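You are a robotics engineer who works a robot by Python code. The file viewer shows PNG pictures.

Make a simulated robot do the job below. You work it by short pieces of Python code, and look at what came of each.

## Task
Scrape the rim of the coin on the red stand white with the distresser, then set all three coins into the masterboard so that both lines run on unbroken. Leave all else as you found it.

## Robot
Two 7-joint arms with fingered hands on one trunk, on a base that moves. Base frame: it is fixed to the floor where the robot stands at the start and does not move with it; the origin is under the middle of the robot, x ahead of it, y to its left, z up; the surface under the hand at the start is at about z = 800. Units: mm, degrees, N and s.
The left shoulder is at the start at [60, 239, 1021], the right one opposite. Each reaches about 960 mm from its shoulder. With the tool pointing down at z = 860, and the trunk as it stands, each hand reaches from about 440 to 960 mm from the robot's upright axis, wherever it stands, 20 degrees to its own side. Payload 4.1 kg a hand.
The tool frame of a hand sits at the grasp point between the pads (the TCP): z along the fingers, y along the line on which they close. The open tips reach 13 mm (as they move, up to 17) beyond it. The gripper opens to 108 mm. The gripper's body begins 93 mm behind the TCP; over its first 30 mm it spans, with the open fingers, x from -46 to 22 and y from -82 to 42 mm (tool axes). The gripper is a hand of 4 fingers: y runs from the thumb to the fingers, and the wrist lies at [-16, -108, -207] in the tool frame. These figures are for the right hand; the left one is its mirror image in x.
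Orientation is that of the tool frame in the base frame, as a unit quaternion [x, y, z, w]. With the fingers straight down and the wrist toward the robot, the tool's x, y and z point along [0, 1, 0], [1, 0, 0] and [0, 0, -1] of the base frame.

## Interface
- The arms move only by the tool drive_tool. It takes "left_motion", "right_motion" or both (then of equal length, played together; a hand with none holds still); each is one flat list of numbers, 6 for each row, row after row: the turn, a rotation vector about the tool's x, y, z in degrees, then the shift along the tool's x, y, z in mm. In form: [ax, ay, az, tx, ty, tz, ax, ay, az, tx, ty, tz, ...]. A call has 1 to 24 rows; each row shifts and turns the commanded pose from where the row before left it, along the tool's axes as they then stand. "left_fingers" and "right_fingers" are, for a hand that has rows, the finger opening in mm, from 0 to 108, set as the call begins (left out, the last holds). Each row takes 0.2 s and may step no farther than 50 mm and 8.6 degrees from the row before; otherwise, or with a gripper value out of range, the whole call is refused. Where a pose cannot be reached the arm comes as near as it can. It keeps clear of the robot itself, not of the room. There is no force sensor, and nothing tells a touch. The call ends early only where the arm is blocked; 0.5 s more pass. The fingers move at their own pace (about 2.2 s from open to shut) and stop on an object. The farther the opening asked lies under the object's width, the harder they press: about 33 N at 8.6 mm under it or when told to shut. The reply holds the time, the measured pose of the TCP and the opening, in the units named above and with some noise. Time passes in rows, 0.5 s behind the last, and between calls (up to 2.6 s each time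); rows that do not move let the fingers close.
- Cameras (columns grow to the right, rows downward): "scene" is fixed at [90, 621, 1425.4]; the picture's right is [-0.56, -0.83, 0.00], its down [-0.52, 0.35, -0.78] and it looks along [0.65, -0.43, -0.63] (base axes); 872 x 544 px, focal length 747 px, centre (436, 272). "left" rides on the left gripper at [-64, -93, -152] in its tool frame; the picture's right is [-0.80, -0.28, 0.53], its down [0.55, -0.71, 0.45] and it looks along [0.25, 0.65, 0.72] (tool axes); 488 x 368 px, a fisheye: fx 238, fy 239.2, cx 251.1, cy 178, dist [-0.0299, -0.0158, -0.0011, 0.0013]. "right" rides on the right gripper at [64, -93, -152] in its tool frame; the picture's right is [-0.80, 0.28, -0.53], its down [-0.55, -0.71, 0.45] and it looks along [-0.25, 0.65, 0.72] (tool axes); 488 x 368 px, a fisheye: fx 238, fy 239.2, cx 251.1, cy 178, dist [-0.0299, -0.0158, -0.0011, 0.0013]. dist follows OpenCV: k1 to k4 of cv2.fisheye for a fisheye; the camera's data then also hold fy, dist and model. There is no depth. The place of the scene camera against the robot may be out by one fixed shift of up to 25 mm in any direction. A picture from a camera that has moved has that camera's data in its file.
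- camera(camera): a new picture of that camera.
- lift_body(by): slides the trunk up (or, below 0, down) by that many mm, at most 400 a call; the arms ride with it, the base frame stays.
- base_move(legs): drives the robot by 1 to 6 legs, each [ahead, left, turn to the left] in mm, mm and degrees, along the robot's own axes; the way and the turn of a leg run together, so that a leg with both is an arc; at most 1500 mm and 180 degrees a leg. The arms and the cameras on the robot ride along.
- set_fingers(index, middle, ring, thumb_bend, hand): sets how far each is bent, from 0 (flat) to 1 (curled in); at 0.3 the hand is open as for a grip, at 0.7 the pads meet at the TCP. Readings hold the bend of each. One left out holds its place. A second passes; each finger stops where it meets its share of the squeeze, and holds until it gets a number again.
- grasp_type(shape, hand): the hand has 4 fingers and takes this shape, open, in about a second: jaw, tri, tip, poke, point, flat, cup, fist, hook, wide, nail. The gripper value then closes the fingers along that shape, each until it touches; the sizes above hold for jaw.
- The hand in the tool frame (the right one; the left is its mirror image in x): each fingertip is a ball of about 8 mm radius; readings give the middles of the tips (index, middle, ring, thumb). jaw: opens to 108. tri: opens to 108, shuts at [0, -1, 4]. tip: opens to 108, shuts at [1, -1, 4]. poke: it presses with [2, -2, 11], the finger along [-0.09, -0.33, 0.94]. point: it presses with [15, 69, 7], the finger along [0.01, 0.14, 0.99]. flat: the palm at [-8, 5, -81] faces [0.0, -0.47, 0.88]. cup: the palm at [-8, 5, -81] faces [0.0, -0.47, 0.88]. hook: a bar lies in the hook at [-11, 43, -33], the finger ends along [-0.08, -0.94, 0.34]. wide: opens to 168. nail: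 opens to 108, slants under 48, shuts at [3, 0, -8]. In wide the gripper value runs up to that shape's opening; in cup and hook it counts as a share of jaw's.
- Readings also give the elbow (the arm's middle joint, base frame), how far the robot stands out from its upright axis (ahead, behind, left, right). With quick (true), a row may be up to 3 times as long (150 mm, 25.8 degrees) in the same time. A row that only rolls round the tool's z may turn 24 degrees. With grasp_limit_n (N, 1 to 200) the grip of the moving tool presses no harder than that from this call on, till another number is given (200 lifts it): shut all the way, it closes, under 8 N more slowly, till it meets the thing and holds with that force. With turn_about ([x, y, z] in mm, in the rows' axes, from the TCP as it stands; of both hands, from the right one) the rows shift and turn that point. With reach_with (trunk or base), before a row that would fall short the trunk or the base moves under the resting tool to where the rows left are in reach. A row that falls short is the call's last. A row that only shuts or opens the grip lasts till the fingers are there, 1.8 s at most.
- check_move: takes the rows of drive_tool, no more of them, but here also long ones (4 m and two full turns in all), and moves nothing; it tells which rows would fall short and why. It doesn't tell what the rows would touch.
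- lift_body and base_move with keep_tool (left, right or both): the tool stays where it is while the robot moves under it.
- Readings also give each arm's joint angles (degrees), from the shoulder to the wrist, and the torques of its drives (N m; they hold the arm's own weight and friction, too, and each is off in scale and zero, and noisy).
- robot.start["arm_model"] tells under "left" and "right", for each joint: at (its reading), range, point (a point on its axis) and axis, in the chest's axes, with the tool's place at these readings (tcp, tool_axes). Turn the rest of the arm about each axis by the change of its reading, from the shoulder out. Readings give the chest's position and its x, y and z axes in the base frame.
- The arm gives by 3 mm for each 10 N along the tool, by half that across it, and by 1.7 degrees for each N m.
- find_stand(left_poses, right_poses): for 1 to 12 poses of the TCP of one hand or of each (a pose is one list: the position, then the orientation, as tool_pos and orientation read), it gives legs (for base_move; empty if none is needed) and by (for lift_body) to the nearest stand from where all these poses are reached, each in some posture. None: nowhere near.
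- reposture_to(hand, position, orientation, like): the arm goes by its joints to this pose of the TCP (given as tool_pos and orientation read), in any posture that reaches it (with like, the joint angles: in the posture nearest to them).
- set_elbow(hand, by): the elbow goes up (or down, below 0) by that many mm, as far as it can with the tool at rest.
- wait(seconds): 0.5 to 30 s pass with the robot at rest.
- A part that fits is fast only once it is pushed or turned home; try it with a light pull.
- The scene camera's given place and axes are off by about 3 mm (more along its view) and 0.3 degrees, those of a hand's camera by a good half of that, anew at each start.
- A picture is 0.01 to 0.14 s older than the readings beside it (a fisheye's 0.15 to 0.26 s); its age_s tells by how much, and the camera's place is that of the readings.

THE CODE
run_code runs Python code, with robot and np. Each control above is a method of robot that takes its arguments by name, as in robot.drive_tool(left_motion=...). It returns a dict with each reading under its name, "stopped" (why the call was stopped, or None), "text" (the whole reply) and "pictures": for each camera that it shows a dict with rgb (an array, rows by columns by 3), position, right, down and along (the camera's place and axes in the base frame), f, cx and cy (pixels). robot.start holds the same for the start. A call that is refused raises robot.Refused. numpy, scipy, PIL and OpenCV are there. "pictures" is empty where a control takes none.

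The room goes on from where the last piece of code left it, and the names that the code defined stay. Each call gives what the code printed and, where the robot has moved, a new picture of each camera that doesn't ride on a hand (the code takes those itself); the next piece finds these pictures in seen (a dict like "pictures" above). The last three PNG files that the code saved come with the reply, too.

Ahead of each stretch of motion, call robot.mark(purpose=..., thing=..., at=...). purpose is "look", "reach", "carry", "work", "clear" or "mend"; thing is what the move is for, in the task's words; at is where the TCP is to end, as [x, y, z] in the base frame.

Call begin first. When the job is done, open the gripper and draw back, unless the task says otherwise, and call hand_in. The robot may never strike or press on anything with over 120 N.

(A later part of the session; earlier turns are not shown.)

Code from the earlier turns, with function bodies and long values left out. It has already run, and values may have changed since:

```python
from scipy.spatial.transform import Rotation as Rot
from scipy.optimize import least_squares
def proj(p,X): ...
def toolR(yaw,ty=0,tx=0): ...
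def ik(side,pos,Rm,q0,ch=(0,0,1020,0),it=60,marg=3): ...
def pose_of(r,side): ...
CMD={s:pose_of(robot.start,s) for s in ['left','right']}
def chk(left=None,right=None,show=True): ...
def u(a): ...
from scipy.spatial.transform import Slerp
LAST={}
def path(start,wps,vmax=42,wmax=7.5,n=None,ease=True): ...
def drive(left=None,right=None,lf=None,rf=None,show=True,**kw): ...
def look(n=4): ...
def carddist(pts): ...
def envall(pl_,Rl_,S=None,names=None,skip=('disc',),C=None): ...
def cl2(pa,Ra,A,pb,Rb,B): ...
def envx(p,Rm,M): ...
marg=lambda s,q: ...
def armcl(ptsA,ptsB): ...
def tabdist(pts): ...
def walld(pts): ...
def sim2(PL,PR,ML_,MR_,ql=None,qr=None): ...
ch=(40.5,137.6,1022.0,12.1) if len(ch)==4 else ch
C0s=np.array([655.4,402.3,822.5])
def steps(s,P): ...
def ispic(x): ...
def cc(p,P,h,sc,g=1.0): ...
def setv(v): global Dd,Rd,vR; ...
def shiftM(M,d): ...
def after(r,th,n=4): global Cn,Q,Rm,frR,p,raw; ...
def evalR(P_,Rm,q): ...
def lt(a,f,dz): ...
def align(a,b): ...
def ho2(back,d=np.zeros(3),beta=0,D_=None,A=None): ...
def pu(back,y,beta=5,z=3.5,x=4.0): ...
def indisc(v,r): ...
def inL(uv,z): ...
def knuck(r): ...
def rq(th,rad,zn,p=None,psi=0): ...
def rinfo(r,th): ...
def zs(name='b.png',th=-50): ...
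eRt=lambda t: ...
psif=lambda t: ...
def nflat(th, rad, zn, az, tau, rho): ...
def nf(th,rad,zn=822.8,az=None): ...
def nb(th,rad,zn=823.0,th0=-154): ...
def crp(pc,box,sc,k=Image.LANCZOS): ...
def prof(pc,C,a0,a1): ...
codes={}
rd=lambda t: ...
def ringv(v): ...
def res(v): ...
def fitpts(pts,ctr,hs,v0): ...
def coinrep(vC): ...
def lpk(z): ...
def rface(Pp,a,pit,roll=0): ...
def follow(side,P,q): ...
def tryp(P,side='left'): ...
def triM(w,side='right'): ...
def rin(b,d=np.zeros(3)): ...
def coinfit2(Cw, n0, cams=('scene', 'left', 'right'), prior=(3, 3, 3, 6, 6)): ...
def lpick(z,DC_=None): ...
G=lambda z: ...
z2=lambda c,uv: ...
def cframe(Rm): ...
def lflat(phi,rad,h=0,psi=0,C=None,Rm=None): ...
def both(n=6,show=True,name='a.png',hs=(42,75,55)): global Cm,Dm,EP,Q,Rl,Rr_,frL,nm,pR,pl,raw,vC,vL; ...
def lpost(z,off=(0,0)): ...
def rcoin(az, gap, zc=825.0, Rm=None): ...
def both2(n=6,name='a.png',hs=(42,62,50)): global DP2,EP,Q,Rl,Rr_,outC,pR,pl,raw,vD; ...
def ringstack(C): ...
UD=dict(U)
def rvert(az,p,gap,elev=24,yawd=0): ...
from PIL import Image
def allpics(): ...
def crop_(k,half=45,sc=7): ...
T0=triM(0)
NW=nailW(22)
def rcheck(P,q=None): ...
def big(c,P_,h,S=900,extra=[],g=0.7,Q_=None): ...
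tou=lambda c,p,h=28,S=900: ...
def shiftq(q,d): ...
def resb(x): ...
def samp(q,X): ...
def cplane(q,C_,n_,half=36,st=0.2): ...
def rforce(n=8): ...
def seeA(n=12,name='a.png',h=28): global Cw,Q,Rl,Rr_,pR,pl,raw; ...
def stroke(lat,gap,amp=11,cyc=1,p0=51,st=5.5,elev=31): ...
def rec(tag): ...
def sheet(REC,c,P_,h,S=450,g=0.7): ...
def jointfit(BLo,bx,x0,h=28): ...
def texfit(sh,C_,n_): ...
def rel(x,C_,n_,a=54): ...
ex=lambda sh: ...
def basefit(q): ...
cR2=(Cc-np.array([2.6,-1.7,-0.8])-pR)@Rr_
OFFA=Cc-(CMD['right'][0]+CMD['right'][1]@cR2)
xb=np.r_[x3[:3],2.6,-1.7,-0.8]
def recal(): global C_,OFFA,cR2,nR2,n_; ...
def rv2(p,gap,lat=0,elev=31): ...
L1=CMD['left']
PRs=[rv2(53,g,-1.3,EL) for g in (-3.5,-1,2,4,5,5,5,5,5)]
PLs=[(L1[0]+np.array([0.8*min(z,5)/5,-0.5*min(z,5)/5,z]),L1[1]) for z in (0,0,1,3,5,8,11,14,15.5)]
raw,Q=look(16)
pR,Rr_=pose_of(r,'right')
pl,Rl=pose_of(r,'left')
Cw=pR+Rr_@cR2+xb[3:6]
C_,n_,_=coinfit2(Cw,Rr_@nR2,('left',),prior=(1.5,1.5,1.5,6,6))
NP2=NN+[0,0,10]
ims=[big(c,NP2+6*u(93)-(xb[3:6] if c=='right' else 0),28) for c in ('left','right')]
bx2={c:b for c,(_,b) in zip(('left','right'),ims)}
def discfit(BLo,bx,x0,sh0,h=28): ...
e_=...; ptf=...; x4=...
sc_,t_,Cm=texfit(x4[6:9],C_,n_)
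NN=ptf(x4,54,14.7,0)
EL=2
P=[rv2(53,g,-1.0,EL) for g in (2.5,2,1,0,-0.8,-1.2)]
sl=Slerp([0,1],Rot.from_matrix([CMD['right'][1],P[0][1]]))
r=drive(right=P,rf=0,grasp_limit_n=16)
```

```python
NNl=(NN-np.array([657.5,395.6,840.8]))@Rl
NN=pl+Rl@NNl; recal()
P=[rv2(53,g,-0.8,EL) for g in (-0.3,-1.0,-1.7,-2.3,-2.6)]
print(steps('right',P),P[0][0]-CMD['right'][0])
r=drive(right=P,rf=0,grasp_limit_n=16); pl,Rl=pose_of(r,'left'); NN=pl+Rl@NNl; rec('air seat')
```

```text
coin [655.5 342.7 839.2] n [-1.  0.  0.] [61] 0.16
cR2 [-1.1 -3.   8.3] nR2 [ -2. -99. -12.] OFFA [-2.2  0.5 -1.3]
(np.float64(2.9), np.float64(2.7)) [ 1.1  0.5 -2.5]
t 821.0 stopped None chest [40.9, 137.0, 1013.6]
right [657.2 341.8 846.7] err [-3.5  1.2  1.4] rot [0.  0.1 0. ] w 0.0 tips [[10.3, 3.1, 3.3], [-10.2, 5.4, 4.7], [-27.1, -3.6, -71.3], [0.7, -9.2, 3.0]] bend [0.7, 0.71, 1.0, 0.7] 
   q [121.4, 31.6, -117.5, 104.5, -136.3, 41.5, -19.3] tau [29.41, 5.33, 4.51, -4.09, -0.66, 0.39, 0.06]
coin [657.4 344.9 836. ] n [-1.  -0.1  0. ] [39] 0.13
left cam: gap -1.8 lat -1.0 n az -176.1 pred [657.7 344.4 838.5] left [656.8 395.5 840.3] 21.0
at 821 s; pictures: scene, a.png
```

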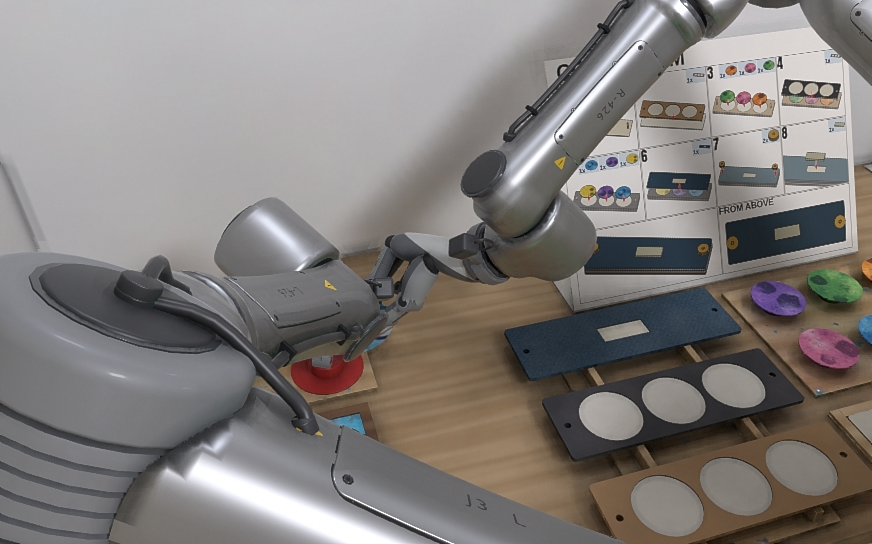

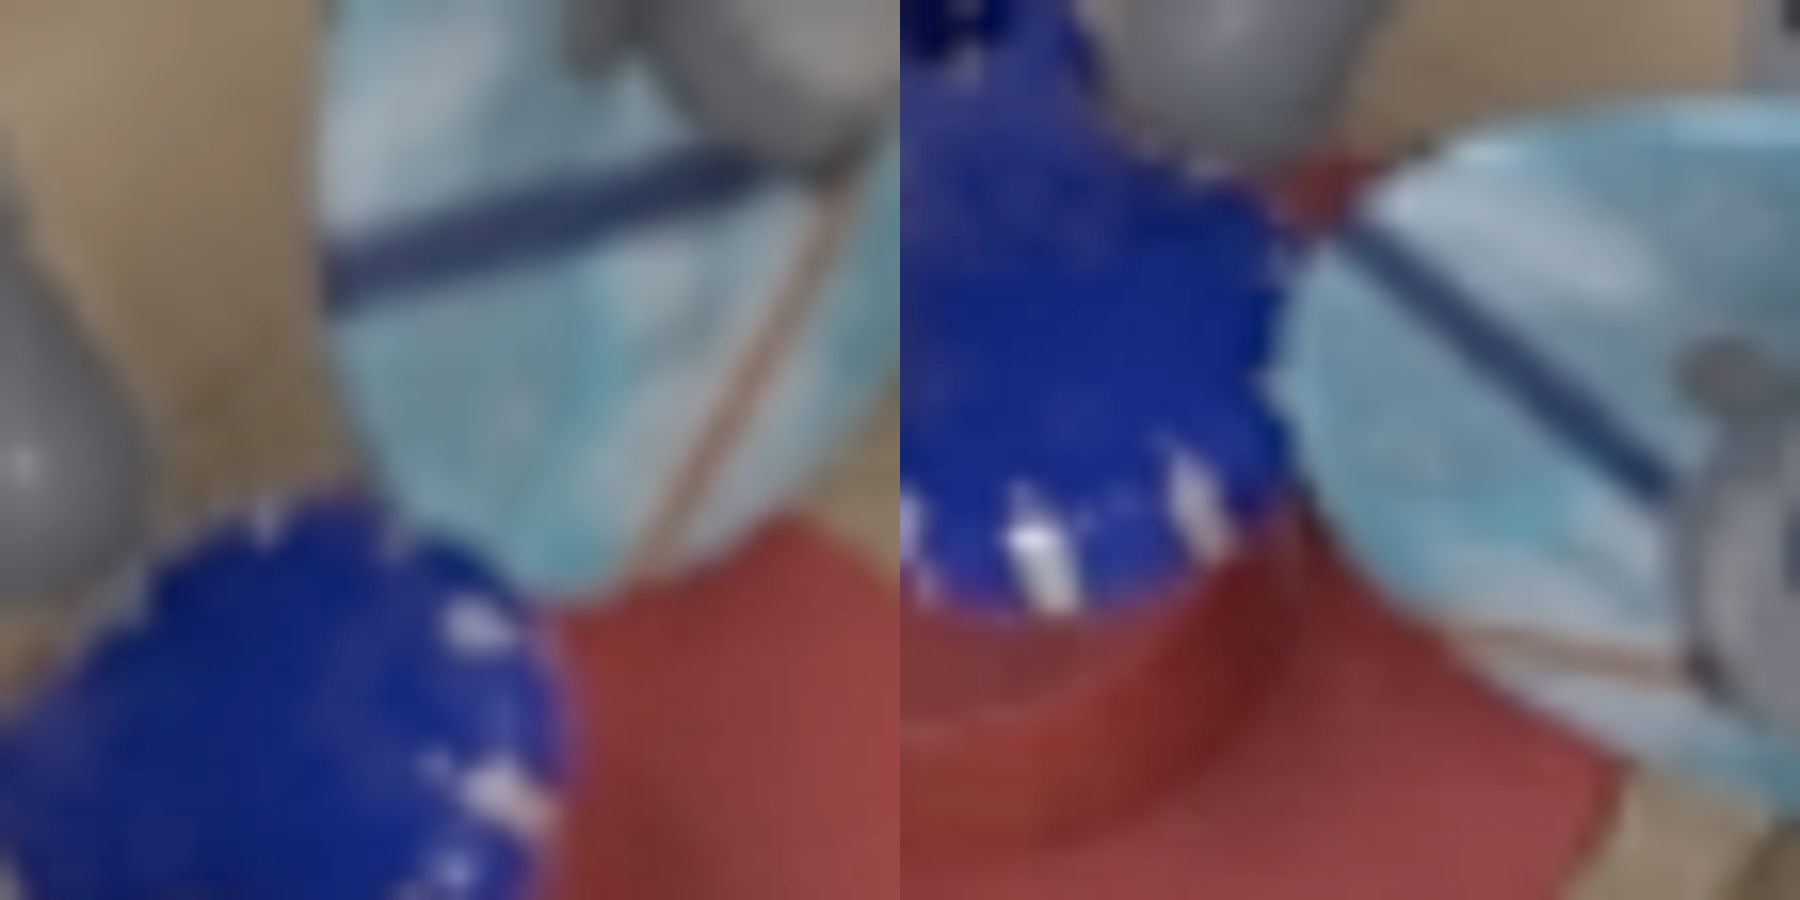

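```python
P=[rv2(p,-3.0,-0.9,EL) for p in (57,61,64,60,55,50,45,40,37,41,46,51,53)]
r=drive(right=P,rf=0,grasp_limit_n=16); pl,Rl=pose_of(r,'left'); NN_=NN.copy(); rec('air 1'); print(r['left_fingertips'])
```

```text
t 824.1 stopped None chest [39.8, 137.6, 1012.7]
right [657.5 343.6 846.8] err [-3.2  2.3  1.6] rot [-0.   0.   0.2] w 0.0 tips [[10.3, 3.1, 3.3], [-10.2, 5.4, 4.7], [-27.1, -3.6, -71.3], [0.8, -8.0, 3.8]] bend [0.7, 0.71, 1.0, 0.7] 
   q [122.3, 31.0, -118.4, 104.1, -136.1, 40.5, -18.6] tau [27.73, 4.94, 3.84, -4.01, -0.48, 0.07, -0.18]
coin [657.9 346.2 836.1] n [-1.  -0.1  0. ] [50] 0.13
left cam: gap -3.2 lat -0.7 n az -175.6 pred [657.9 346.2 838.6] left [656.6 395.7 840. ] 20.1
[[-1.3, 17.8, -7.8], [9.1, -2.6, -62.9], [28.3, -4.6, -70.9], [0.0, -19.6, -8.1]]
at 824 s; pictures: scene, a.png
```

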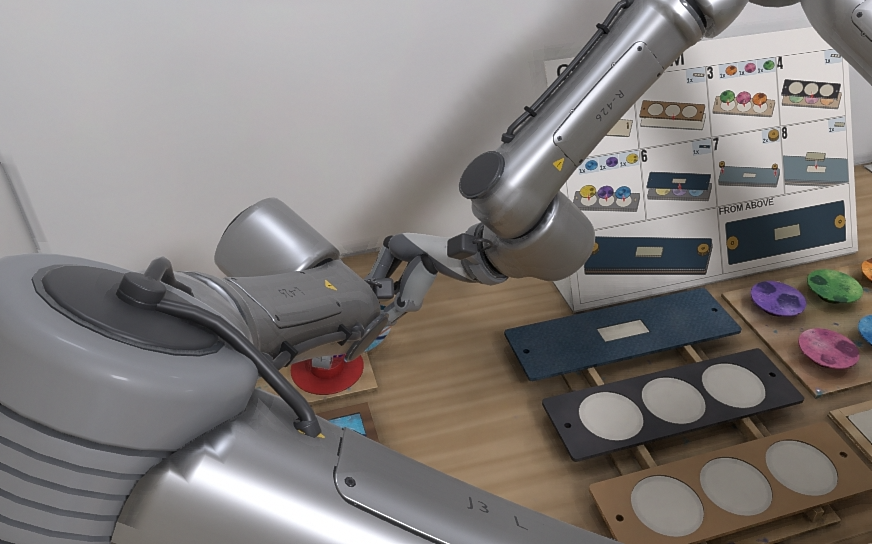

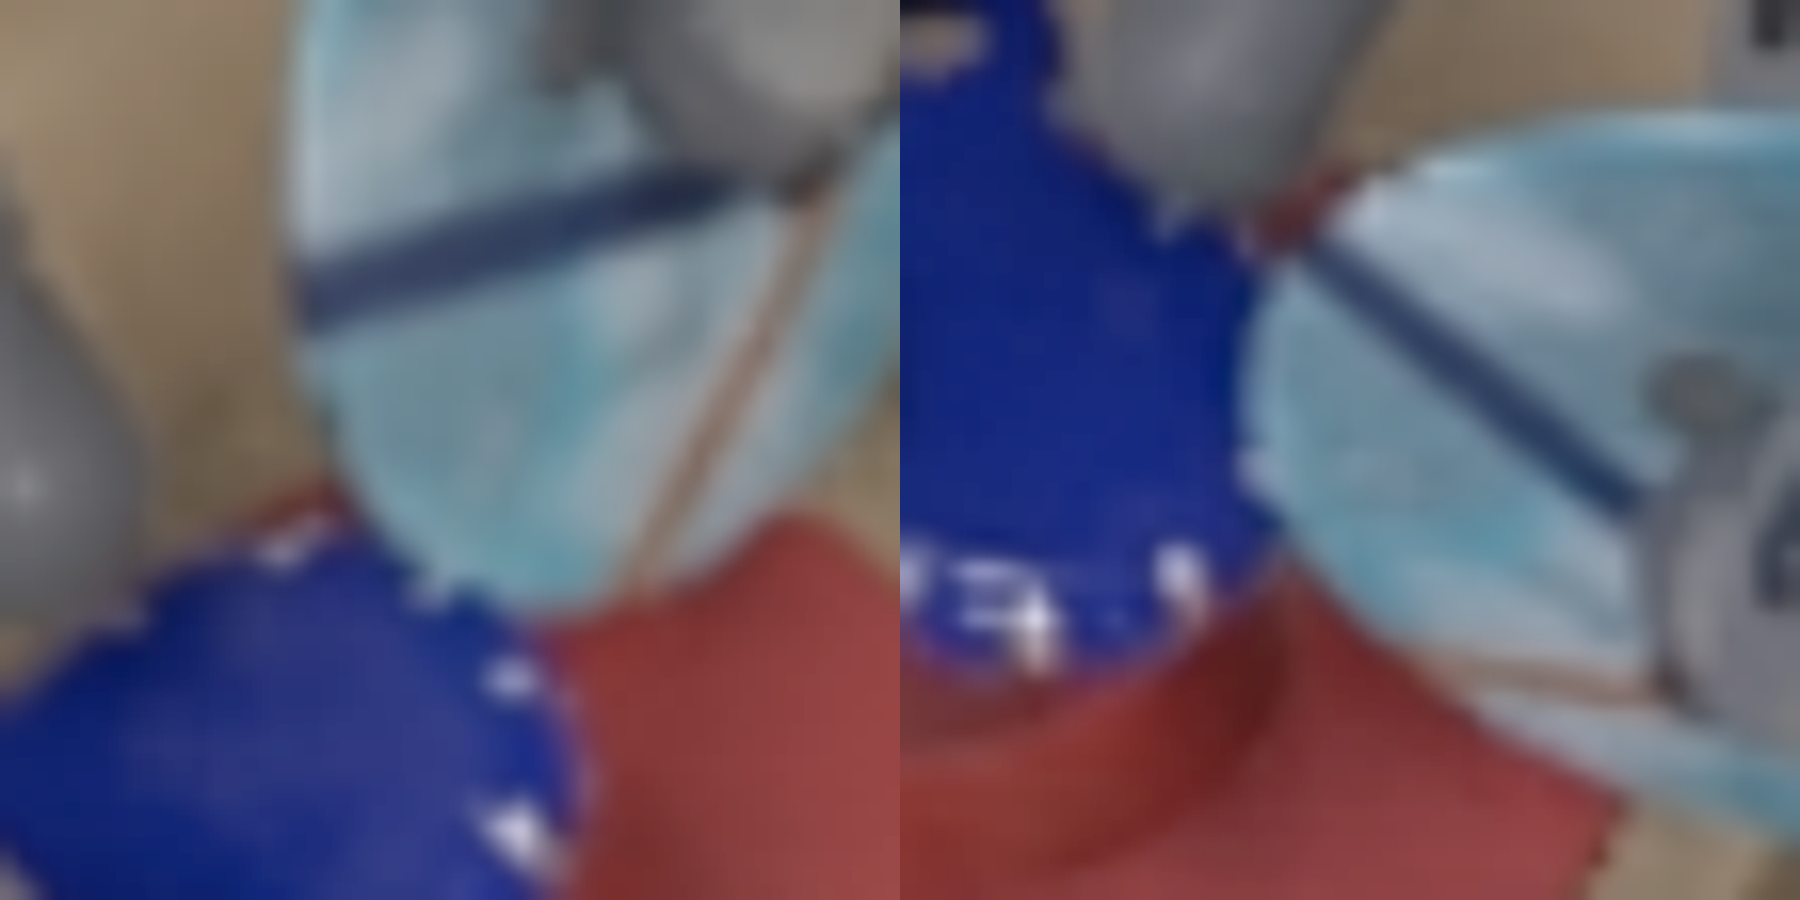

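```python
P=[rv2(p,-2.8,-0.9,EL) for p in (58,64,58,51,44,37,44,51,58,64,58,51,44,37,44,51,58,64,59,54)]
r=drive(right=P,rf=0,grasp_limit_n=16); pl,Rl=pose_of(r,'left'); rec('air 2'); print(r['left_fingertips'])
```

```text
t 828.7 stopped None chest [39.9, 137.7, 1012.8]
right [657.2 342.8 846.7] err [-3.5  1.6  1.4] rot [-0.2  0.2  0.5] w 0.0 tips [[10.3, 3.1, 3.3], [-9.3, 4.9, 4.0], [-27.1, -3.6, -71.3], [0.8, -8.0, 3.8]] bend [0.7, 0.71, 1.0, 0.7] 
   q [123.9, 30.0, -120.1, 103.8, -134.8, 39.3, -18.6] tau [26.91, 6.7, 3.55, -3.8, -0.52, 0.37, 0.08]
coin [656.8 345.2 835.8] n [-1.  -0.1 -0. ] [66] 0.14
left cam: gap -2.2 lat -1.7 n az -176.1 pred [657.6 345.2 838.4] left [656.5 395.3 840.1] 0.0
[[-2.4, 5.8, -8.5], [9.2, -3.0, -63.3], [29.0, -5.6, -71.4], [-3.1, -5.8, -9.0]]
at 829 s; pictures: scene, a.png
```

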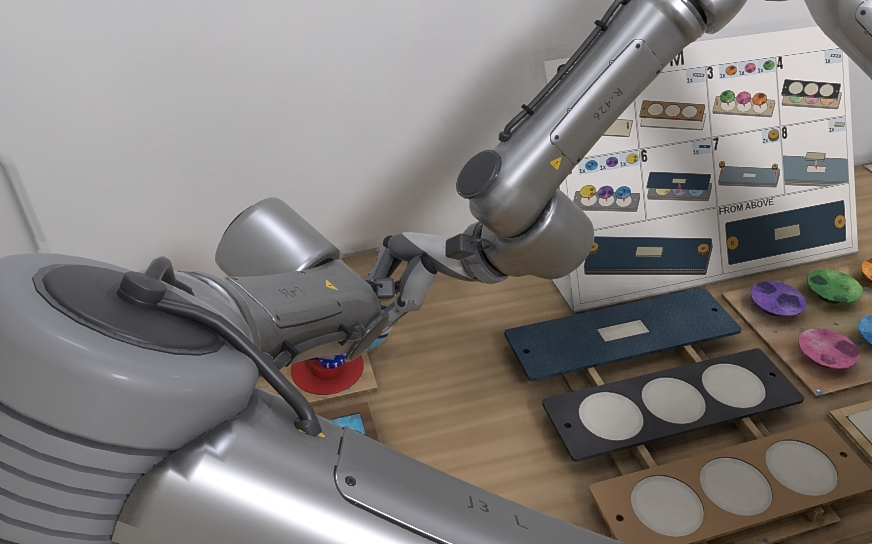

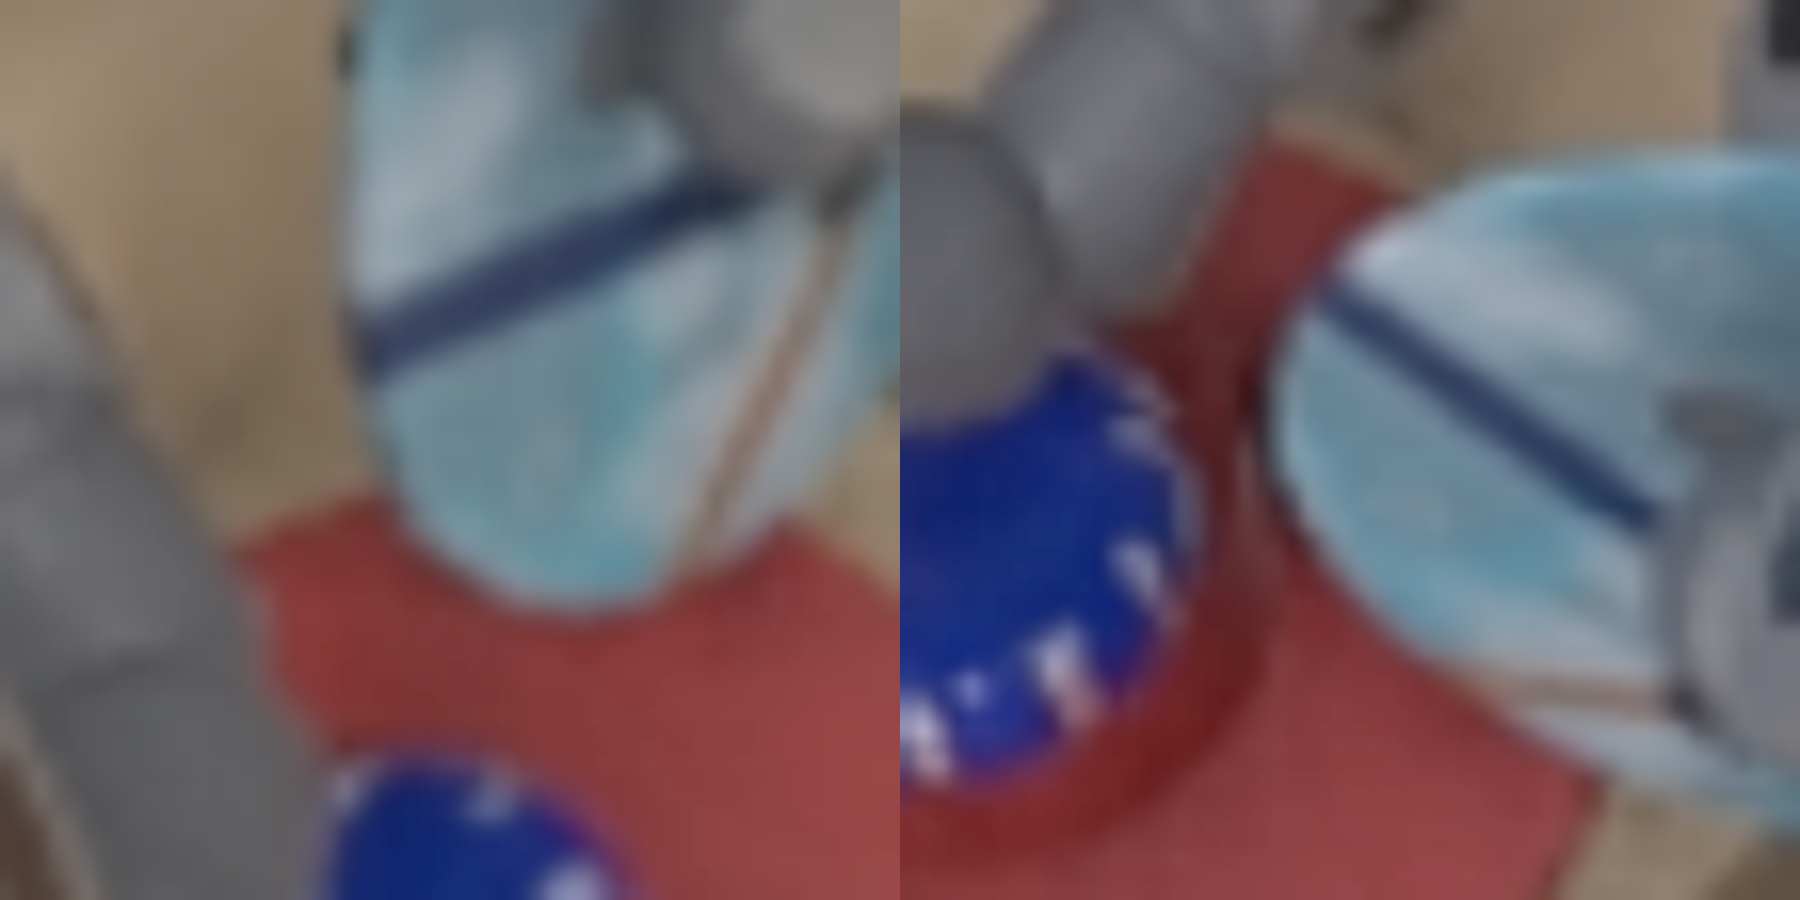

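```python
raw,Q=look(30); pR,Rr_=pose_of(r,'right'); Cw=pR+Rr_@cR2+xb[3:6]
C_,n_,_=coinfit2(Cw,Rr_@nR2,('left',),prior=(1.5,1.5,1.5,6,6))
a=cplane(Q['left'],C_+0.75*n_,n_,st=0.08)[0]; a=(255*(a/255)**0.75).astype(np.uint8)
CMc=np.array([688.5,507.6,823.5])
b=cc(UD['PI'],CMc,75,900)
Image.fromarray(np.hstack([a,b])).save('a.png')
Image.fromarray(np.hstack([big('left',C_,70)[0],big('left',CMc,45)[0]])).save('b.png')
```

```text
coin [656.7 345.2 836. ] n [-1.  -0.1 -0. ] [65] 0.15
at 829 s; pictures: a.png, b.png
```

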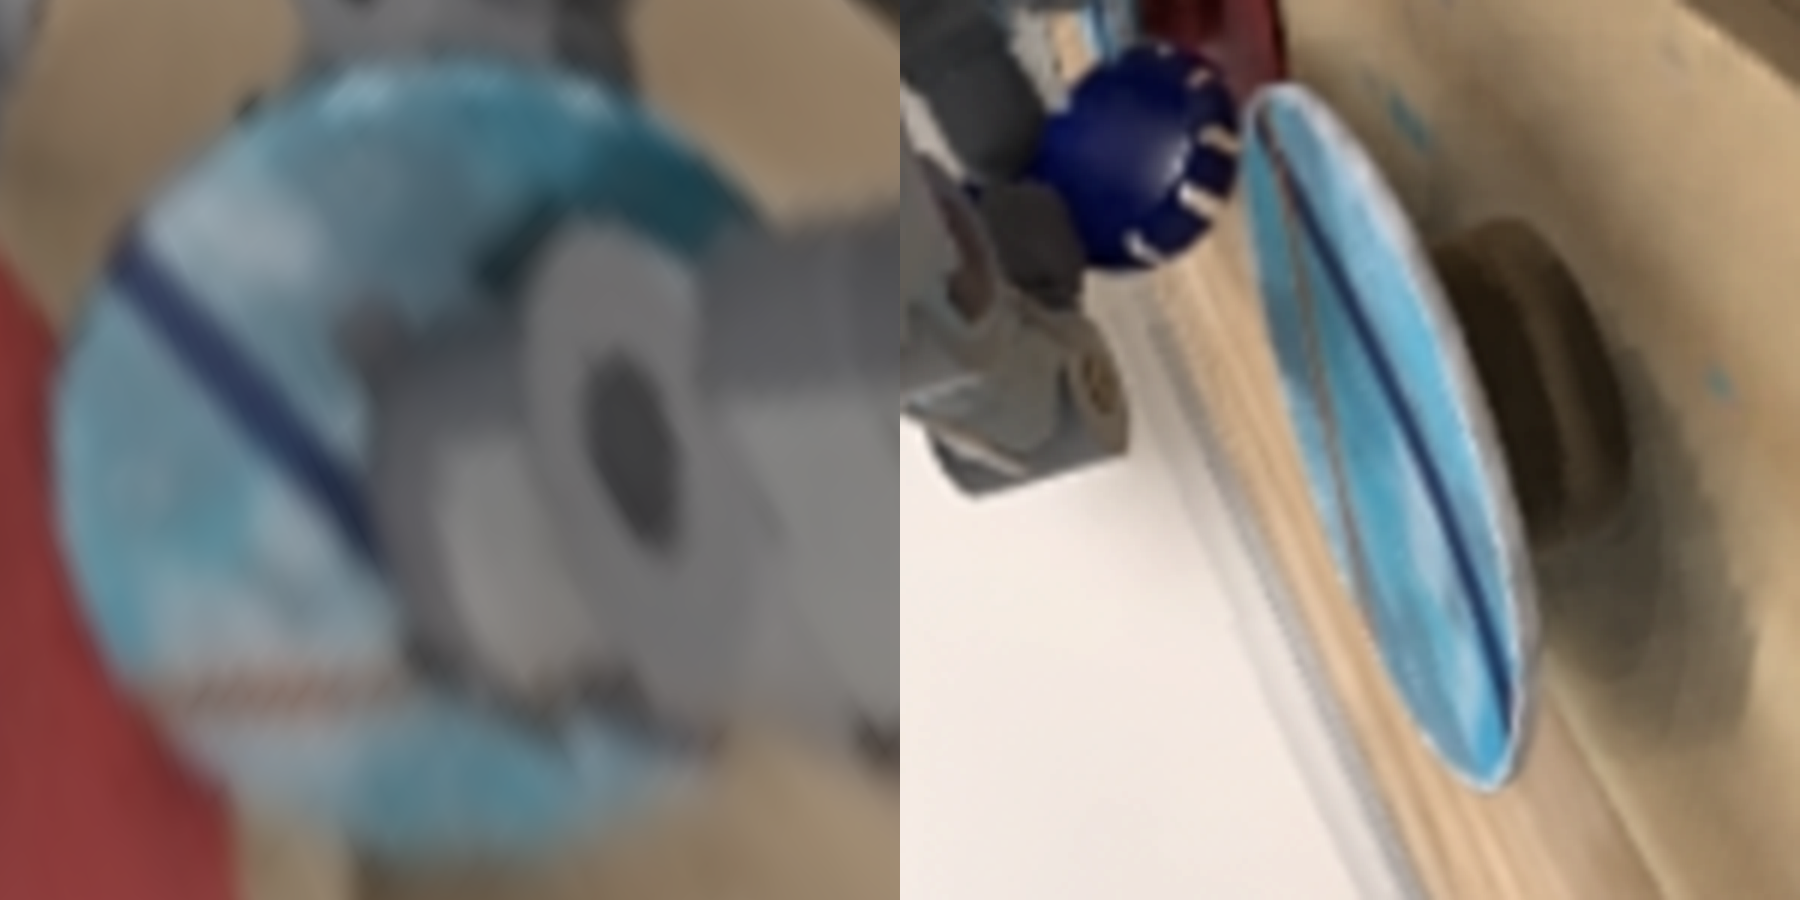

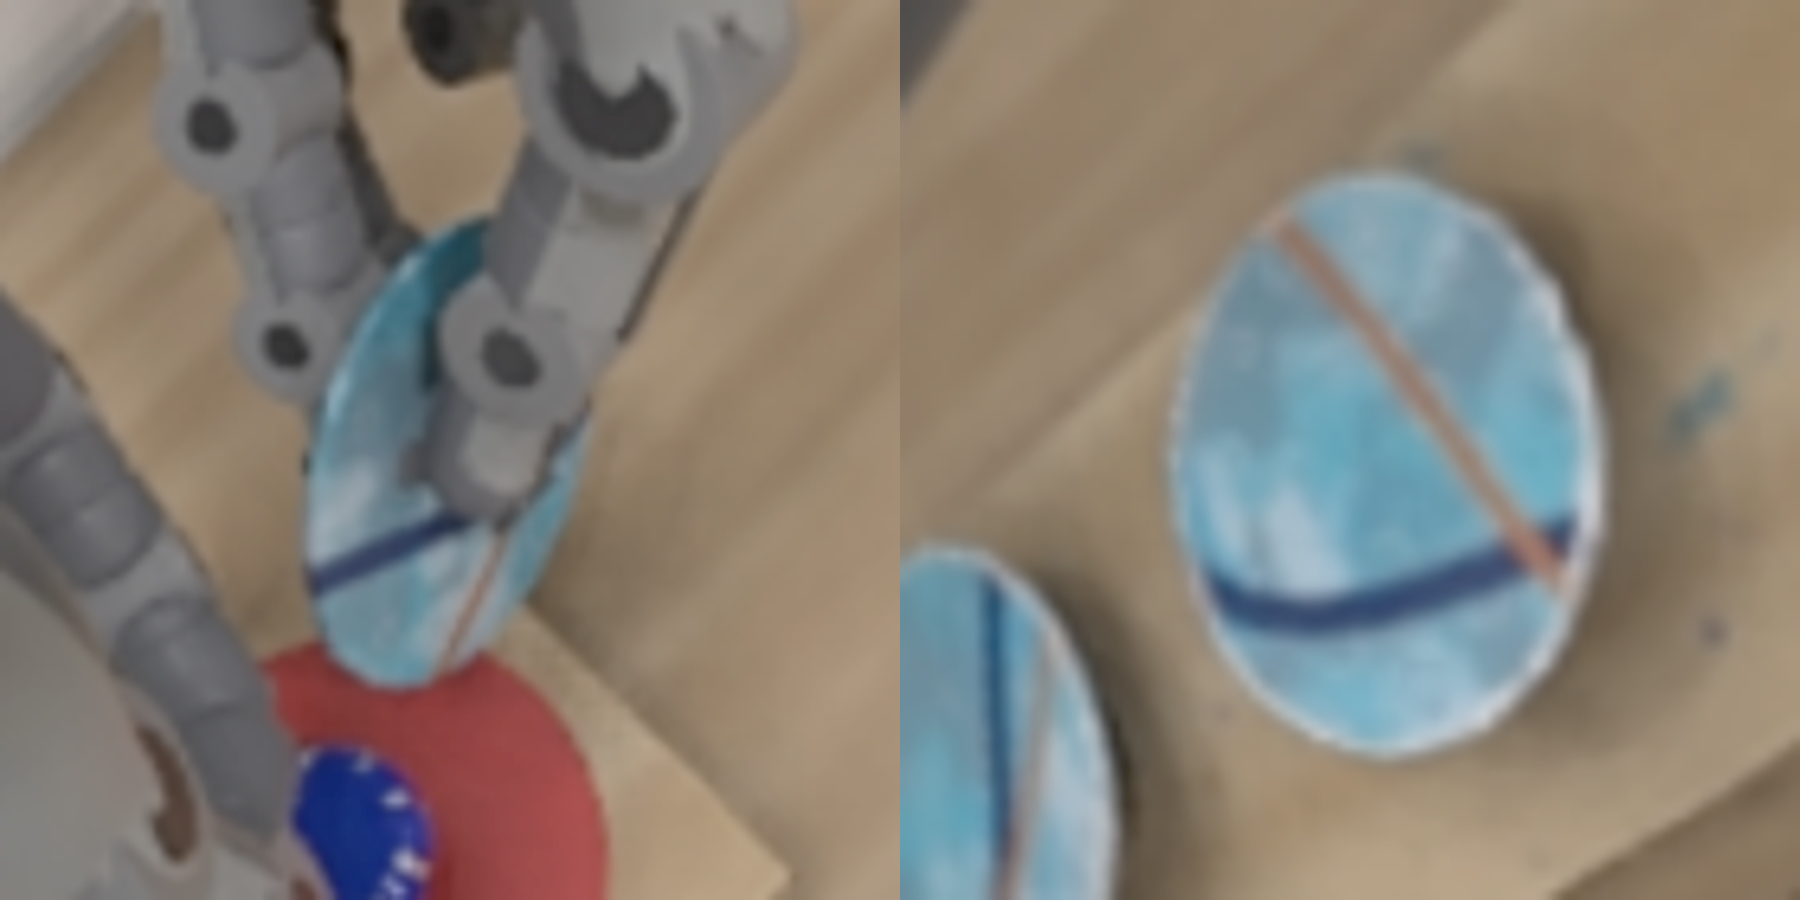

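```python
for k in list(range(368,386)):
    print('#####',k); print(codes[k][:880])
```

```text
':[(bl(-126),(293,342)),(bl(-90),(266,423)),(np.array([-31,-2,0.]),(362,143))],
     'left':[(bl(-126),(335,297)),(np.array([-31,-2,0.]),(248,138))],
     'right':[(bl(-126,-2.6),(202,252)),(bl(-126,2.6),(192,318)),(bl(-90,1.0),(98,325))]}
x=seat(obs,org,10,vR,frR,Q,Cn)

##### 370
CC=np.array([655.4,404.3,822.5])
L,R_=runp([(-51,-92,828.3),(-92,-51,828.3),(-51,-92,829.4),(-92,-51,829.4)],rad=28.8,step=8.3,quick=False,lean=3,tl=0.8,d=30,lead=1.2)
r=drive(L,R_,show=False); after(r,-51,6); zs('c.png')

##### 371
L,R_=runp([(-51,-178,828.0),(-178,-51,828.0)],rad=28.8,lean=3,tl=0.8,d=30,lead=1.2)
print(cl2(*pinP(11,3*u(-178)),PL_M,*R_[8],MR9))
r=drive(L[:9],R_[:9],quick=True,show=False); rinfo(r,-178)
raw,Q=look(3); p,Rm=pose_of(r,'right'); frR=(p,Rm@FR); showT(vR,Q,frR,'c.png',h=24)
r=drive(L[9:],R_[9:],quick=True,show=False); rinfo(r,-51)
raw,Q=look(6); Cn=coinxy(CC); zs('a.png'); zoom3(CC,(45,55,55),'b.png')

##### 372
L,R_=runp([(-51,-178,828.0),(-178,-51,828.0)],rad=28.5,lean=3.5,tl=0.8,d=30,lead=1.2)
r=drive(L[:9],R_[:9],quick=True,show=False); rinfo(r,-178)
r=drive(L[9:],R_[9:],quick=True,show=False); rinfo(r,-51)
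raw,Q=look(6); Cn=coinxy(CC); zs('a.png'); zoom3(CC,(45,55,55),'b.png'); linfo(r)

##### 373
Rw_=rq(-90,108,852)
robot.mark(purpose='clear',thing='distresser, off the rim of the coin on the red stand',at=Rw_[0].round().tolist())
c0=CMD['right']; w1=(c0[0]+8*u(-51),c0[1])
Rr=[w1]+path(w1,[Rw_],vmax=20,wmax=5); print(len(Rr),steps('right',Rr),evalR(*Rw_,np.array(r['right_joint angles']))[1])
Ll=[CMD['left']]+[pinP(d,0.5*fw) for d in np.linspace(29,17,len(Rr)-1)]
r=drive(Ll,Rr,show=False); linfo(r); print(r['left_fingertips'][0])
r=drive(left=[pinP(d,1.0*fw) for d in (17,17,16.5,16,15,14,13,12,11,10)],grasp_limit_n=1,show=False); linfo(r); print(r['left_fingertips'][0])
raw,Q=look(2); Cn=coinxy(CC); print(Cn)

##### 374
ds=[9,8,7,6,5,4,3,2,1,0,-1,-3,-7,-14,-24]
Ll=[pinP(d,(1.0+min(3.0,0.4*(i+1)))*fw) for i,d in enumerate(ds)]
robot.mark(purpose='clear',thing='coin on the red stand',at=Ll[-1][0].round().tolist())
r=drive(left=Ll,show=False); linfo(r); print(r['left_fingertips'][0])
raw,Q=look(3); Cn=coinxy(CC); print(Cn); zoom3(CC,(45,55,55),'b.png')

##### 375
CC=np.array([657.5,402.5,822.5]); YW=-38; Cg=CC.copy()
robot.mark(purpose='reach',thing='coin on the red stand',at=lc(YW,Cg,-0.8)[0].round().tolist())
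Ll=path(CMD['left'],[lc(YW,Cg,36)],vmax=30)
print(steps('left',Ll),cl2(*lc(YW,Cg,0),tipM(78,'left'),*CMD['right'],MR9),min(cl2(*lc(y,Cg,0),tipM(78,'left'),*CMD['right'],MR9)[0] for y in range(-160,-38,10)))
r=drive(left=Ll,show=False)
r=robot.grasp_type(shape='tip',hand='left'); LAST['r']=r
r=drive(left=[lc(YW,Cg,dz) for dz in (33,28,22,15,9,4,1,-0.8)],lf=75,grasp_limit_n=4)
tipsrel(3,('scene','left','right')); pinchview(v)

##### 376
r=drive(left=[CMD['left']]*6,lf=55,grasp_limit_n=4)
tipsrel(2,('scene','left','right'),C0=Cg+[0,0,1])
pL,RL=CMD['left']; cL=np.array([1.3,-0.8,3.8]); Cc0=pL+RL@cL; Ct=np.array([C0s[0]+0.3,C0s[1]-0.8,Cc0[2]])
angs=np.cumsum([2,5]+[7.7]*14+[4.6,2]); 
Ll=[lt(0,0,1.5),lt(0,0.1,3.0)]+[lt(-a,min(1,0.1+a/35),3.5) for a in angs]
_=chk(left=Ll)

##### 377
robot.mark(purpose='work',thing='coin on the red stand, turned to bring fresh rim to the distresser',at=Ll[-1][0].round().tolist())
r=drive(left=Ll)
tipsrel(3,('left','right'),C0=np.r_[C0s[:2],826]); pinchview(v)

##### 378
pL,RL=CMD['left']
robot.mark(purpose='carry',thing='coin on the red stand',at=(pL+[0,0,-4]).round().tolist())
r=drive(left=[(pL+[-0.4,0,-2.0],RL),(pL+[-0.8,0,-4.0],RL)],show=False); print(r['left_tool_pos'])
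pL,RL=CMD['left']
r=drive(left=[(pL,RL)]*3,lf=78,show=False); print(r['left_gripper_width'])
CC=np.array([655.4,402.0,822.5])
Ll=[(pL+[0,0,6],RL),(pL+[0,0,18],RL)]+path((pL+[0,0,18],RL),[lc(-150,CC,34),lc(-100,CC+[-5,20,0],42),pinP(-45)],wmax=8.0)
Rw2=rq(-56,52,836,psi=-3); Rr=[CMD['right']]*(len(Ll)-7)+path(CMD['right'],[Rw2],n=7)
print(len(Ll),steps('left',Ll),steps('right',Rr))
_=sim2(Ll[::2]+[Ll[-1]],Rr[::2]+[Rr[-1]],tipM(78,'left'),MR9)

##### 379
Rw2=rq(-62,50,836,psi=-3); Rr=[CMD['right']]*(len(Ll)-7)+path(CMD['right'],[Rw2],n=7)
robot.mark(purpose='reach',thing='coin on the red stand, to hold it down',at=pinP(30)[0].round().tolist())
r=drive(left=Ll,right=Rr,show=False)
r=robot.grasp_type(shape='point',hand='left'); LAST['r']=r
r=drive(left=[pinP(d) for d in (-38,-28,-18,-10,-6)],grasp_limit_n=200); status(r,['right']); linfo(r); rLfree=r; rRfree=r
raw,Q=look(4); p,Rm=pose_of(r,'right'); frR=(p,Rm@FR); showT(vR,Q,frR,'a.png'); zoom3(CC,(45,55,55),'b.png'); print(coinxy(CC))

##### 380
Pc=W(vR,np.array([[-8,0,0.]]),frR)[0]
org={c:proj(Q[c],Pc)[0].astype(int)-30 for c in Q}; scale={c:10 for c in Q}
obs={'scene':[(bl(-126),(272,357)),(bl(-90),(240,435)),(np.array([-31,-2,0.]),(362,165))],
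     'left':[(bl(-126),(327,315)),(bl(-90),(355,387)),(np.array([-31,-2,0.]),(258,148))],
     'right':[(bl(-126,-2.6),(170,272)),(bl(-126,2.6),(160,340)),(bl(-90,1.0),(72,352))]}
v=fitF(vR,frR,Q,obs,org,scale,prior=(3,3,3,8,8,12)); print(indisc(v,r)); vR13=v.copy(); showT(v,Q,frR,'a.png')
print('old model notch',W(vR,bl(-54,0,15)[None],frR).round(1),'new',W(v,bl(-54,0,15)[None],frR).round(1),'centre',W(v,np.zeros((1,3)),frR).round(1))
r=drive(left=[pinP(d) for d in (-2,2,6,11,16,21,26,29)],show=False); linfo(r); print(knuck(r))

##### 381
setv(vR13); PP=54; CC=np.array([657.0,402.3,822.5]); psif=lambda t:np.interp(t,[-182,-155,-78,-50],[12,0,0,-5])
print([cl2(*pinP(11,3*u(th)),PL_M,*rq(th,28,823.2,psi=psif(th)),MR9)[0] for th in (-165,-172,-180)])
Rr=path(CMD['right'],[rq(-54,40,826,psi=-4),rq(-50,33,823.4,psi=-5),rq(-50,29.5,823.2,psi=-5)],vmax=7,wmax=5)
print(len(Rr),evalR(*Rr[-1],np.array(r['right_joint angles']))[1],steps('right',Rr))
robot.mark(purpose='work',thing='rim of the coin on the red stand',at=Rr[-1][0].round().tolist())
r=drive(right=Rr,show=False); after(r,-50,6); zs('c.png'); linfo(r)

##### 382
q=np.array(r['right_joint angles']); print(q,r['right_elbow'],carddist(ik('right',*pose_of(r,'right'),q,ch)[2]))
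box=(540,30,872,320)
a=np.array(Image.fromarray(S['rgb']).crop(box).resize((900,786),Image.BICUBIC)); b=np.array(Image.fromarray(Q['scene']['rgb']).crop(box).resize((900,786),Image.BICUBIC))
Image.fromarray(np.hstack([a,b])).save('a.png')
g=lambda x,bx:cv2.cvtColor(x[bx[1]:bx[3],bx[0]:bx[2]],cv2.COLOR_RGB2GRAY).astype(np.float32)
for bx in [(570,170,700,300),(760,150,860,260),(548,58,575,75)]: print(cv2.phaseCorrelate(g(S['rgb'],bx),g(Q['scene']['rgb'],bx)))

##### 383
eRt=lambda t:np.array([np.interp(t,[-181,-95,-54],a) for a in ([-4.8,-3.4,-3.4],[0.5,1.2,1.8],[1.3,1.3,1.2])])
L,R_=runp([(-50,-180,823.2),(-180,-55,823.2)],rad=28.8,step=11,lean=3.5,tl=0.8,d=30,lead=1.2); n1=13
print(len(L),steps('right',R_),cl2(*pinP(11,3*u(-180)),PL_M,*R_[n1-1],MR9))
r=drive(L[:n1],R_[:n1],quick=True,show=False); rinfo(r,-180)
raw,Q=look(3); p,Rm=pose_of(r,'right'); frR=(p,Rm@FR); showT(vR,Q,frR,'c.png',h=26); Q1=Q
r=drive(L[n1:],R_[n1:],quick=True,show=False); rinfo(r,-55)
raw,Q=look(6); Cn=coinxy(CC); zs('a.png',-53); zoom3(CC,(45,55,55),'b.png'); print(carddist(ik('right',*pose_of(r,'right'),np.array(r['right_joint angles']),ch)[2]))

##### 384
p,Rm=pose_of(r,'right'); frR=(p,Rm@FR); showT(vR,Q,frR,'a.png'); unw(Q,'b.png',C0=Cn)

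##### 385
setv([8.8,-5.6,4.0,-8,-5,-4.7]); CC=np.array([657.8,403.6,822.5]); psif=lambda t:np.interp(t,[-182,-160,-78,-50],[14,2,0,-5])
L,R_=runp([(-55,-180,823.2),(-180,-56,823.0)],rad=29.0,step=16,lean=3.5,tl=0.8,d=30,lead=1.2); n1=9
print(len(L),steps('right',R_),cl2(*pinP(11,3*u(-180)),PL_M,*R_[n1-1],MR9))
if cl2(*pinP(11,3*u(-180)),PL_M,*R_[n1-1],MR9)[0]>8:
    for k in range(2):
        r=drive(L[:n1],R_[:n1],quick=True,show=False); rinfo(r,-180)
        r=drive(L[n1:],R_[n1:],quick=True,show=False); rinfo(r,-56); cd=carddist(ik('right',*pose_of(r,'right'),np.array(r['right_joint angles']),ch)[2]); print(cd)
        if cd<68: break
    raw,Q=look(6); Cn=coinxy(CC); zs('a.png',-55); zoom3(CC,(45,55,55),'b.png')
at 829 s; pictures: none, as the robot has not moved
```

```python
Pp=np.r_[C0s[:2],828]
ims=[big(c,Pp-(xb[3:6] if c=='right' else 0),34,S=600) for c in ('scene','left','right')]
Image.fromarray(np.hstack([a for a,_ in ims])).save('a.png')
r=LAST['r']; ql=np.array(r['left_joint angles'],float)
for dirn in (range(-32,61,12),range(-32,-170,-14)):
    q=ql.copy()
    for yaw in dirn:
        Rm=toolR(yaw,0,0); q,e,pt=ik('left',np.array([655,400,850.]),Rm,q,ch); print(yaw,round(e),marg('left',q),q.round(),'wall',walld(pt),'tab',tabdist(pt))
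```

```text
-32 0 26 [ 112.   60. -121.  114.   79.  -21.   41.] wall 170 tab 242
-20 0 28 [ 110.   61. -119.  116.   63.  -29.   65.] wall 163 tab 242
-8 0 26 [ 108.   60. -116.  118.   56.  -39.   81.] wall 162 tab 242
4 0 25 [ 108.   58. -115.  119.   55.  -48.   93.] wall 167 tab 242
16 0 25 [ 108.   56. -114.  119.   57.  -57.  104.] wall 176 tab 252
28 0 25 [ 109.   53. -113.  119.   61.  -65.  114.] wall 189 tab 257
40 0 27 [ 110.   49. -112.  117.   67.  -72.  123.] wall 203 tab 257
52 0 30 [ 111.   46. -112.  114.   73.  -78.  132.] wall 218 tab 257
-32 0 26 [ 112.   60. -121.  114.   79.  -21.   41.] wall 170 tab 242
-46 0 33 [ 110.   59. -114.  108.  111.  -24.   -0.] wall 169 tab 242
-60 0 41 [100.  60. -99. 101. 123. -37. -26.] wall 151 tab 242
-74 0 34 [ 95.  58. -90.  94. 130. -50. -45.] wall 148 tab 242
-88 0 30 [ 92.  54. -84.  86. 134. -62. -60.] wall 154 tab 242
-102 0 28 [ 91.  50. -81.  79. 136. -74. -74.] wall 166 tab 242
-116 0 28 [ 90.  45. -79.  71. 136. -85. -86.] wall 180 tab 242
-130 0 19 [ 90.  40. -78.  65. 135. -96. -97.] wall 196 tab 242
-144 0 11 [  91.   36.  -77.   61.  132. -104. -109.] wall 214 tab 242
-158 0 4 [  92.   33.  -77.   58.  128. -111. -120.] wall 235 tab 242
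at 829 s; pictures: a.png
```

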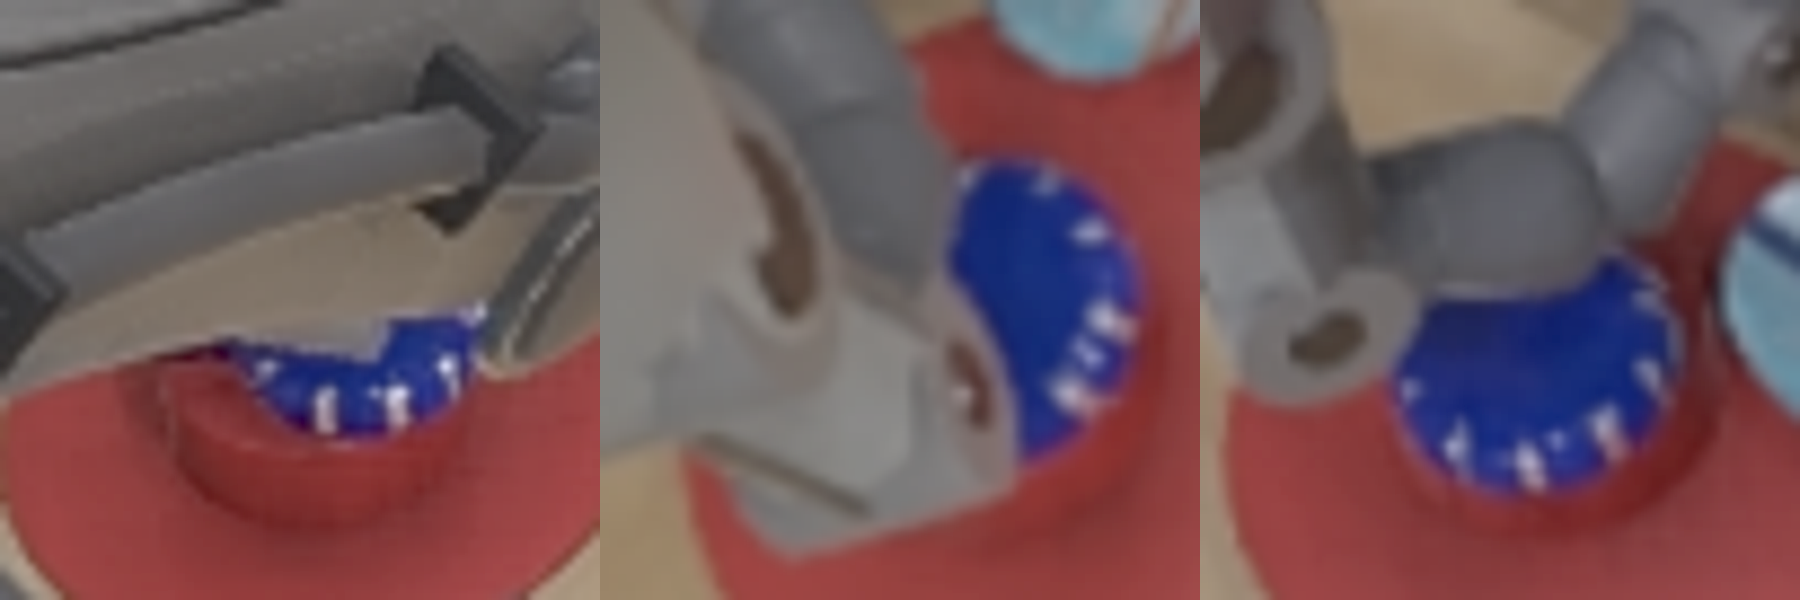

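```python
bx2={c:b for c,(_,b) in zip(('scene','left','right'),ims)}
S9=lambda p:(p[0]*1.5,p[1]*1.5)
x5,e_,ptf=discfit({'left':{90:S9((368,180)),54:S9((448,182)),18:S9((490,233)),-18:S9((500,320)),-54:S9((465,395))},'right':{90:S9((445,297)),54:S9((447,372)),18:S9((402,425)),-18:S9((328,460)),-54:S9((258,438)),-90:S9((210,392))}},bx2,np.array([654.5,398,824.9,-141,0,0]),np.array([2.0,-1.5,-1.0]),h=34)
print(x5.round(1),e_,basefit(Q['left']))
def rup(C,az,p):
    Z=np.array([0,0,1.]); e1=Z-(Z@nR2)*nR2; e1/=np.linalg.norm(e1); Rc=np.stack([e1,np.cross(nR2,e1),nR2],1)
    n=-u(az+90); f1=np.cos(np.radians(p))*u(az+180)-np.sin(np.radians(p))*Z; Rm=np.stack([f1,np.cross(n,f1),n],1)@Rc.T
    return np.array(C,float)-OFFA-Rm@cR2,Rm
TL70=triM(70,'left'); qr=np.array(r['right_joint angles'],float)
for Cw_,az,p_ in (((640,270,870),-100,30),((660,260,870),-95,35),((680,270,865),-90,40),((600,230,880),-110,25),((620,220,890),-100,30),((690,300,850),-85,45)):
    G=rup(Cw_,az,p_); q,e,ptr=ik('right',*G,qr,ch)
    out=[cl2(np.array([655,400,z]),toolR(y),TL70,*G,T0) for y,z in ((0,850),(20,850),(40,850),(40,828))]
    _,_,pt=ik('left',np.array([655,400,850.]),toolR(40),np.array([110,49,-112,117,67,-72,123.]),ch)
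    print(Cw_,az,p_,round(e),marg('right',q),'card',carddist(ptr),envx(*G,T0)[:2],min(out),'arms',round(armcl(pt,ptr)))
```

```text
[ 650.5  398.9  824.  -139.1    1.8   -4.1    1.3   -1.7   -1.8] 0.7973758031074845 (array([654.8, 403.1]), np.int64(35))
(640, 270, 870) -100 30 0 3 card 143 (np.float64(30.3), 'album') (np.float64(74.1), 'cam', 'thumb') arms 260
(660, 260, 870) -95 35 0 3 card 133 (np.float64(35.4), 'album') (np.float64(74.1), 'cam', 'thumb') arms 260
(680, 270, 865) -90 40 0 7 card 111 (np.float64(35.6), 'album') (np.float64(58.6), 'cam', 'cam') arms 246
(600, 230, 880) -110 25 0 3 card 182 (np.float64(35.1), 'album') (np.float64(86.5), 'cam', 'index') arms 303
(620, 220, 890) -100 30 0 3 card 162 (np.float64(46.5), 'album') (np.float64(82.7), 'cam', 'index') arms 305
(690, 300, 850) -85 45 0 11 card 103 (np.float64(36.9), 'album') (np.float64(22.0), 'cam', 'cam') arms 218
at 829 s; pictures: none, as the robot has not moved
```

```python
Gw=rup((652,272,868),-98,40); DC=np.array([651.2,398.4,824.9]); YD=41
def lg(yaw,z,DC_=None,off=(0,0)):
    D_=DC if DC_ is None else DC_; Rm=toolR(yaw,0,0); return np.r_[(D_+7.1*u(yaw)-Rm@np.array([1.0+off[0],off[1],0]))[:2]-np.array([1.0,-0.8]),z],Rm
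c0=CMD['right']; PRs=path(c0,[(c0[0]+25*u(-90)+[0,0,8],c0[1]),Gw],vmax=14,n=13)
l0=CMD['left']; PLs=[(l0[0]+[0,0,3],l0[1]),(l0[0]+[0,0,9],l0[1])]+path((l0[0]+[0,0,9],l0[1]),[lg(YD,856)],wmax=8.2,n=11)
print(steps('left',PLs),steps('right',PRs))
_=sim2(PLs[::2],PRs[::2],TL70,T0); _=chk(left=PLs,right=PRs)
```

```text
(np.float64(7.9), np.float64(6.0)) (np.float64(2.2), np.float64(7.4))
0 e 0 0 m 26 27 hh 10.9 index index env 9.4 coinR 21.0 coinR card 181 tab 234 wall 169 arms 266
1 e 0 0 m 27 26 hh 23.4 index index env 15.1 coinR 32.8 coinR card 174 tab 240 wall 168 arms 274
2 e 0 0 m 27 25 hh 46.1 cam cam env 16.5 coinR 38.4 table card 167 tab 242 wall 161 arms 266
3 e 0 0 m 25 21 hh 34.6 cam cam env 17.9 coinR 37.8 album card 161 tab 243 wall 164 arms 256
4 e 0 0 m 25 17 hh 35.3 cam cam env 19.3 coinR 35.0 album card 158 tab 255 wall 175 arms 246
5 e 0 0 m 26 14 hh 55.7 cam cam env 20.7 coinR 36.8 album card 158 tab 262 wall 192 arms 238
6 e 0 0 m 28 13 hh 54.0 wrist cam env 21.6 coinR 38.5 album card 159 tab 263 wall 202 arms 236
every row is in reach
left fingertips at the last pose, as now bent (base frame): [[663.0, 404.0, 865.0], [649.0, 408.0, 920.0], [635.0, 421.0, 928.0], [655.0, 397.0, 866.0]]
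right fingertips at the last pose, as now bent (base frame): [[657.0, 275.0, 881.0], [657.0, 263.0, 867.0], [630.0, 198.0, 900.0], [645.0, 272.0, 874.0]]
at 829 s; pictures: scene
```

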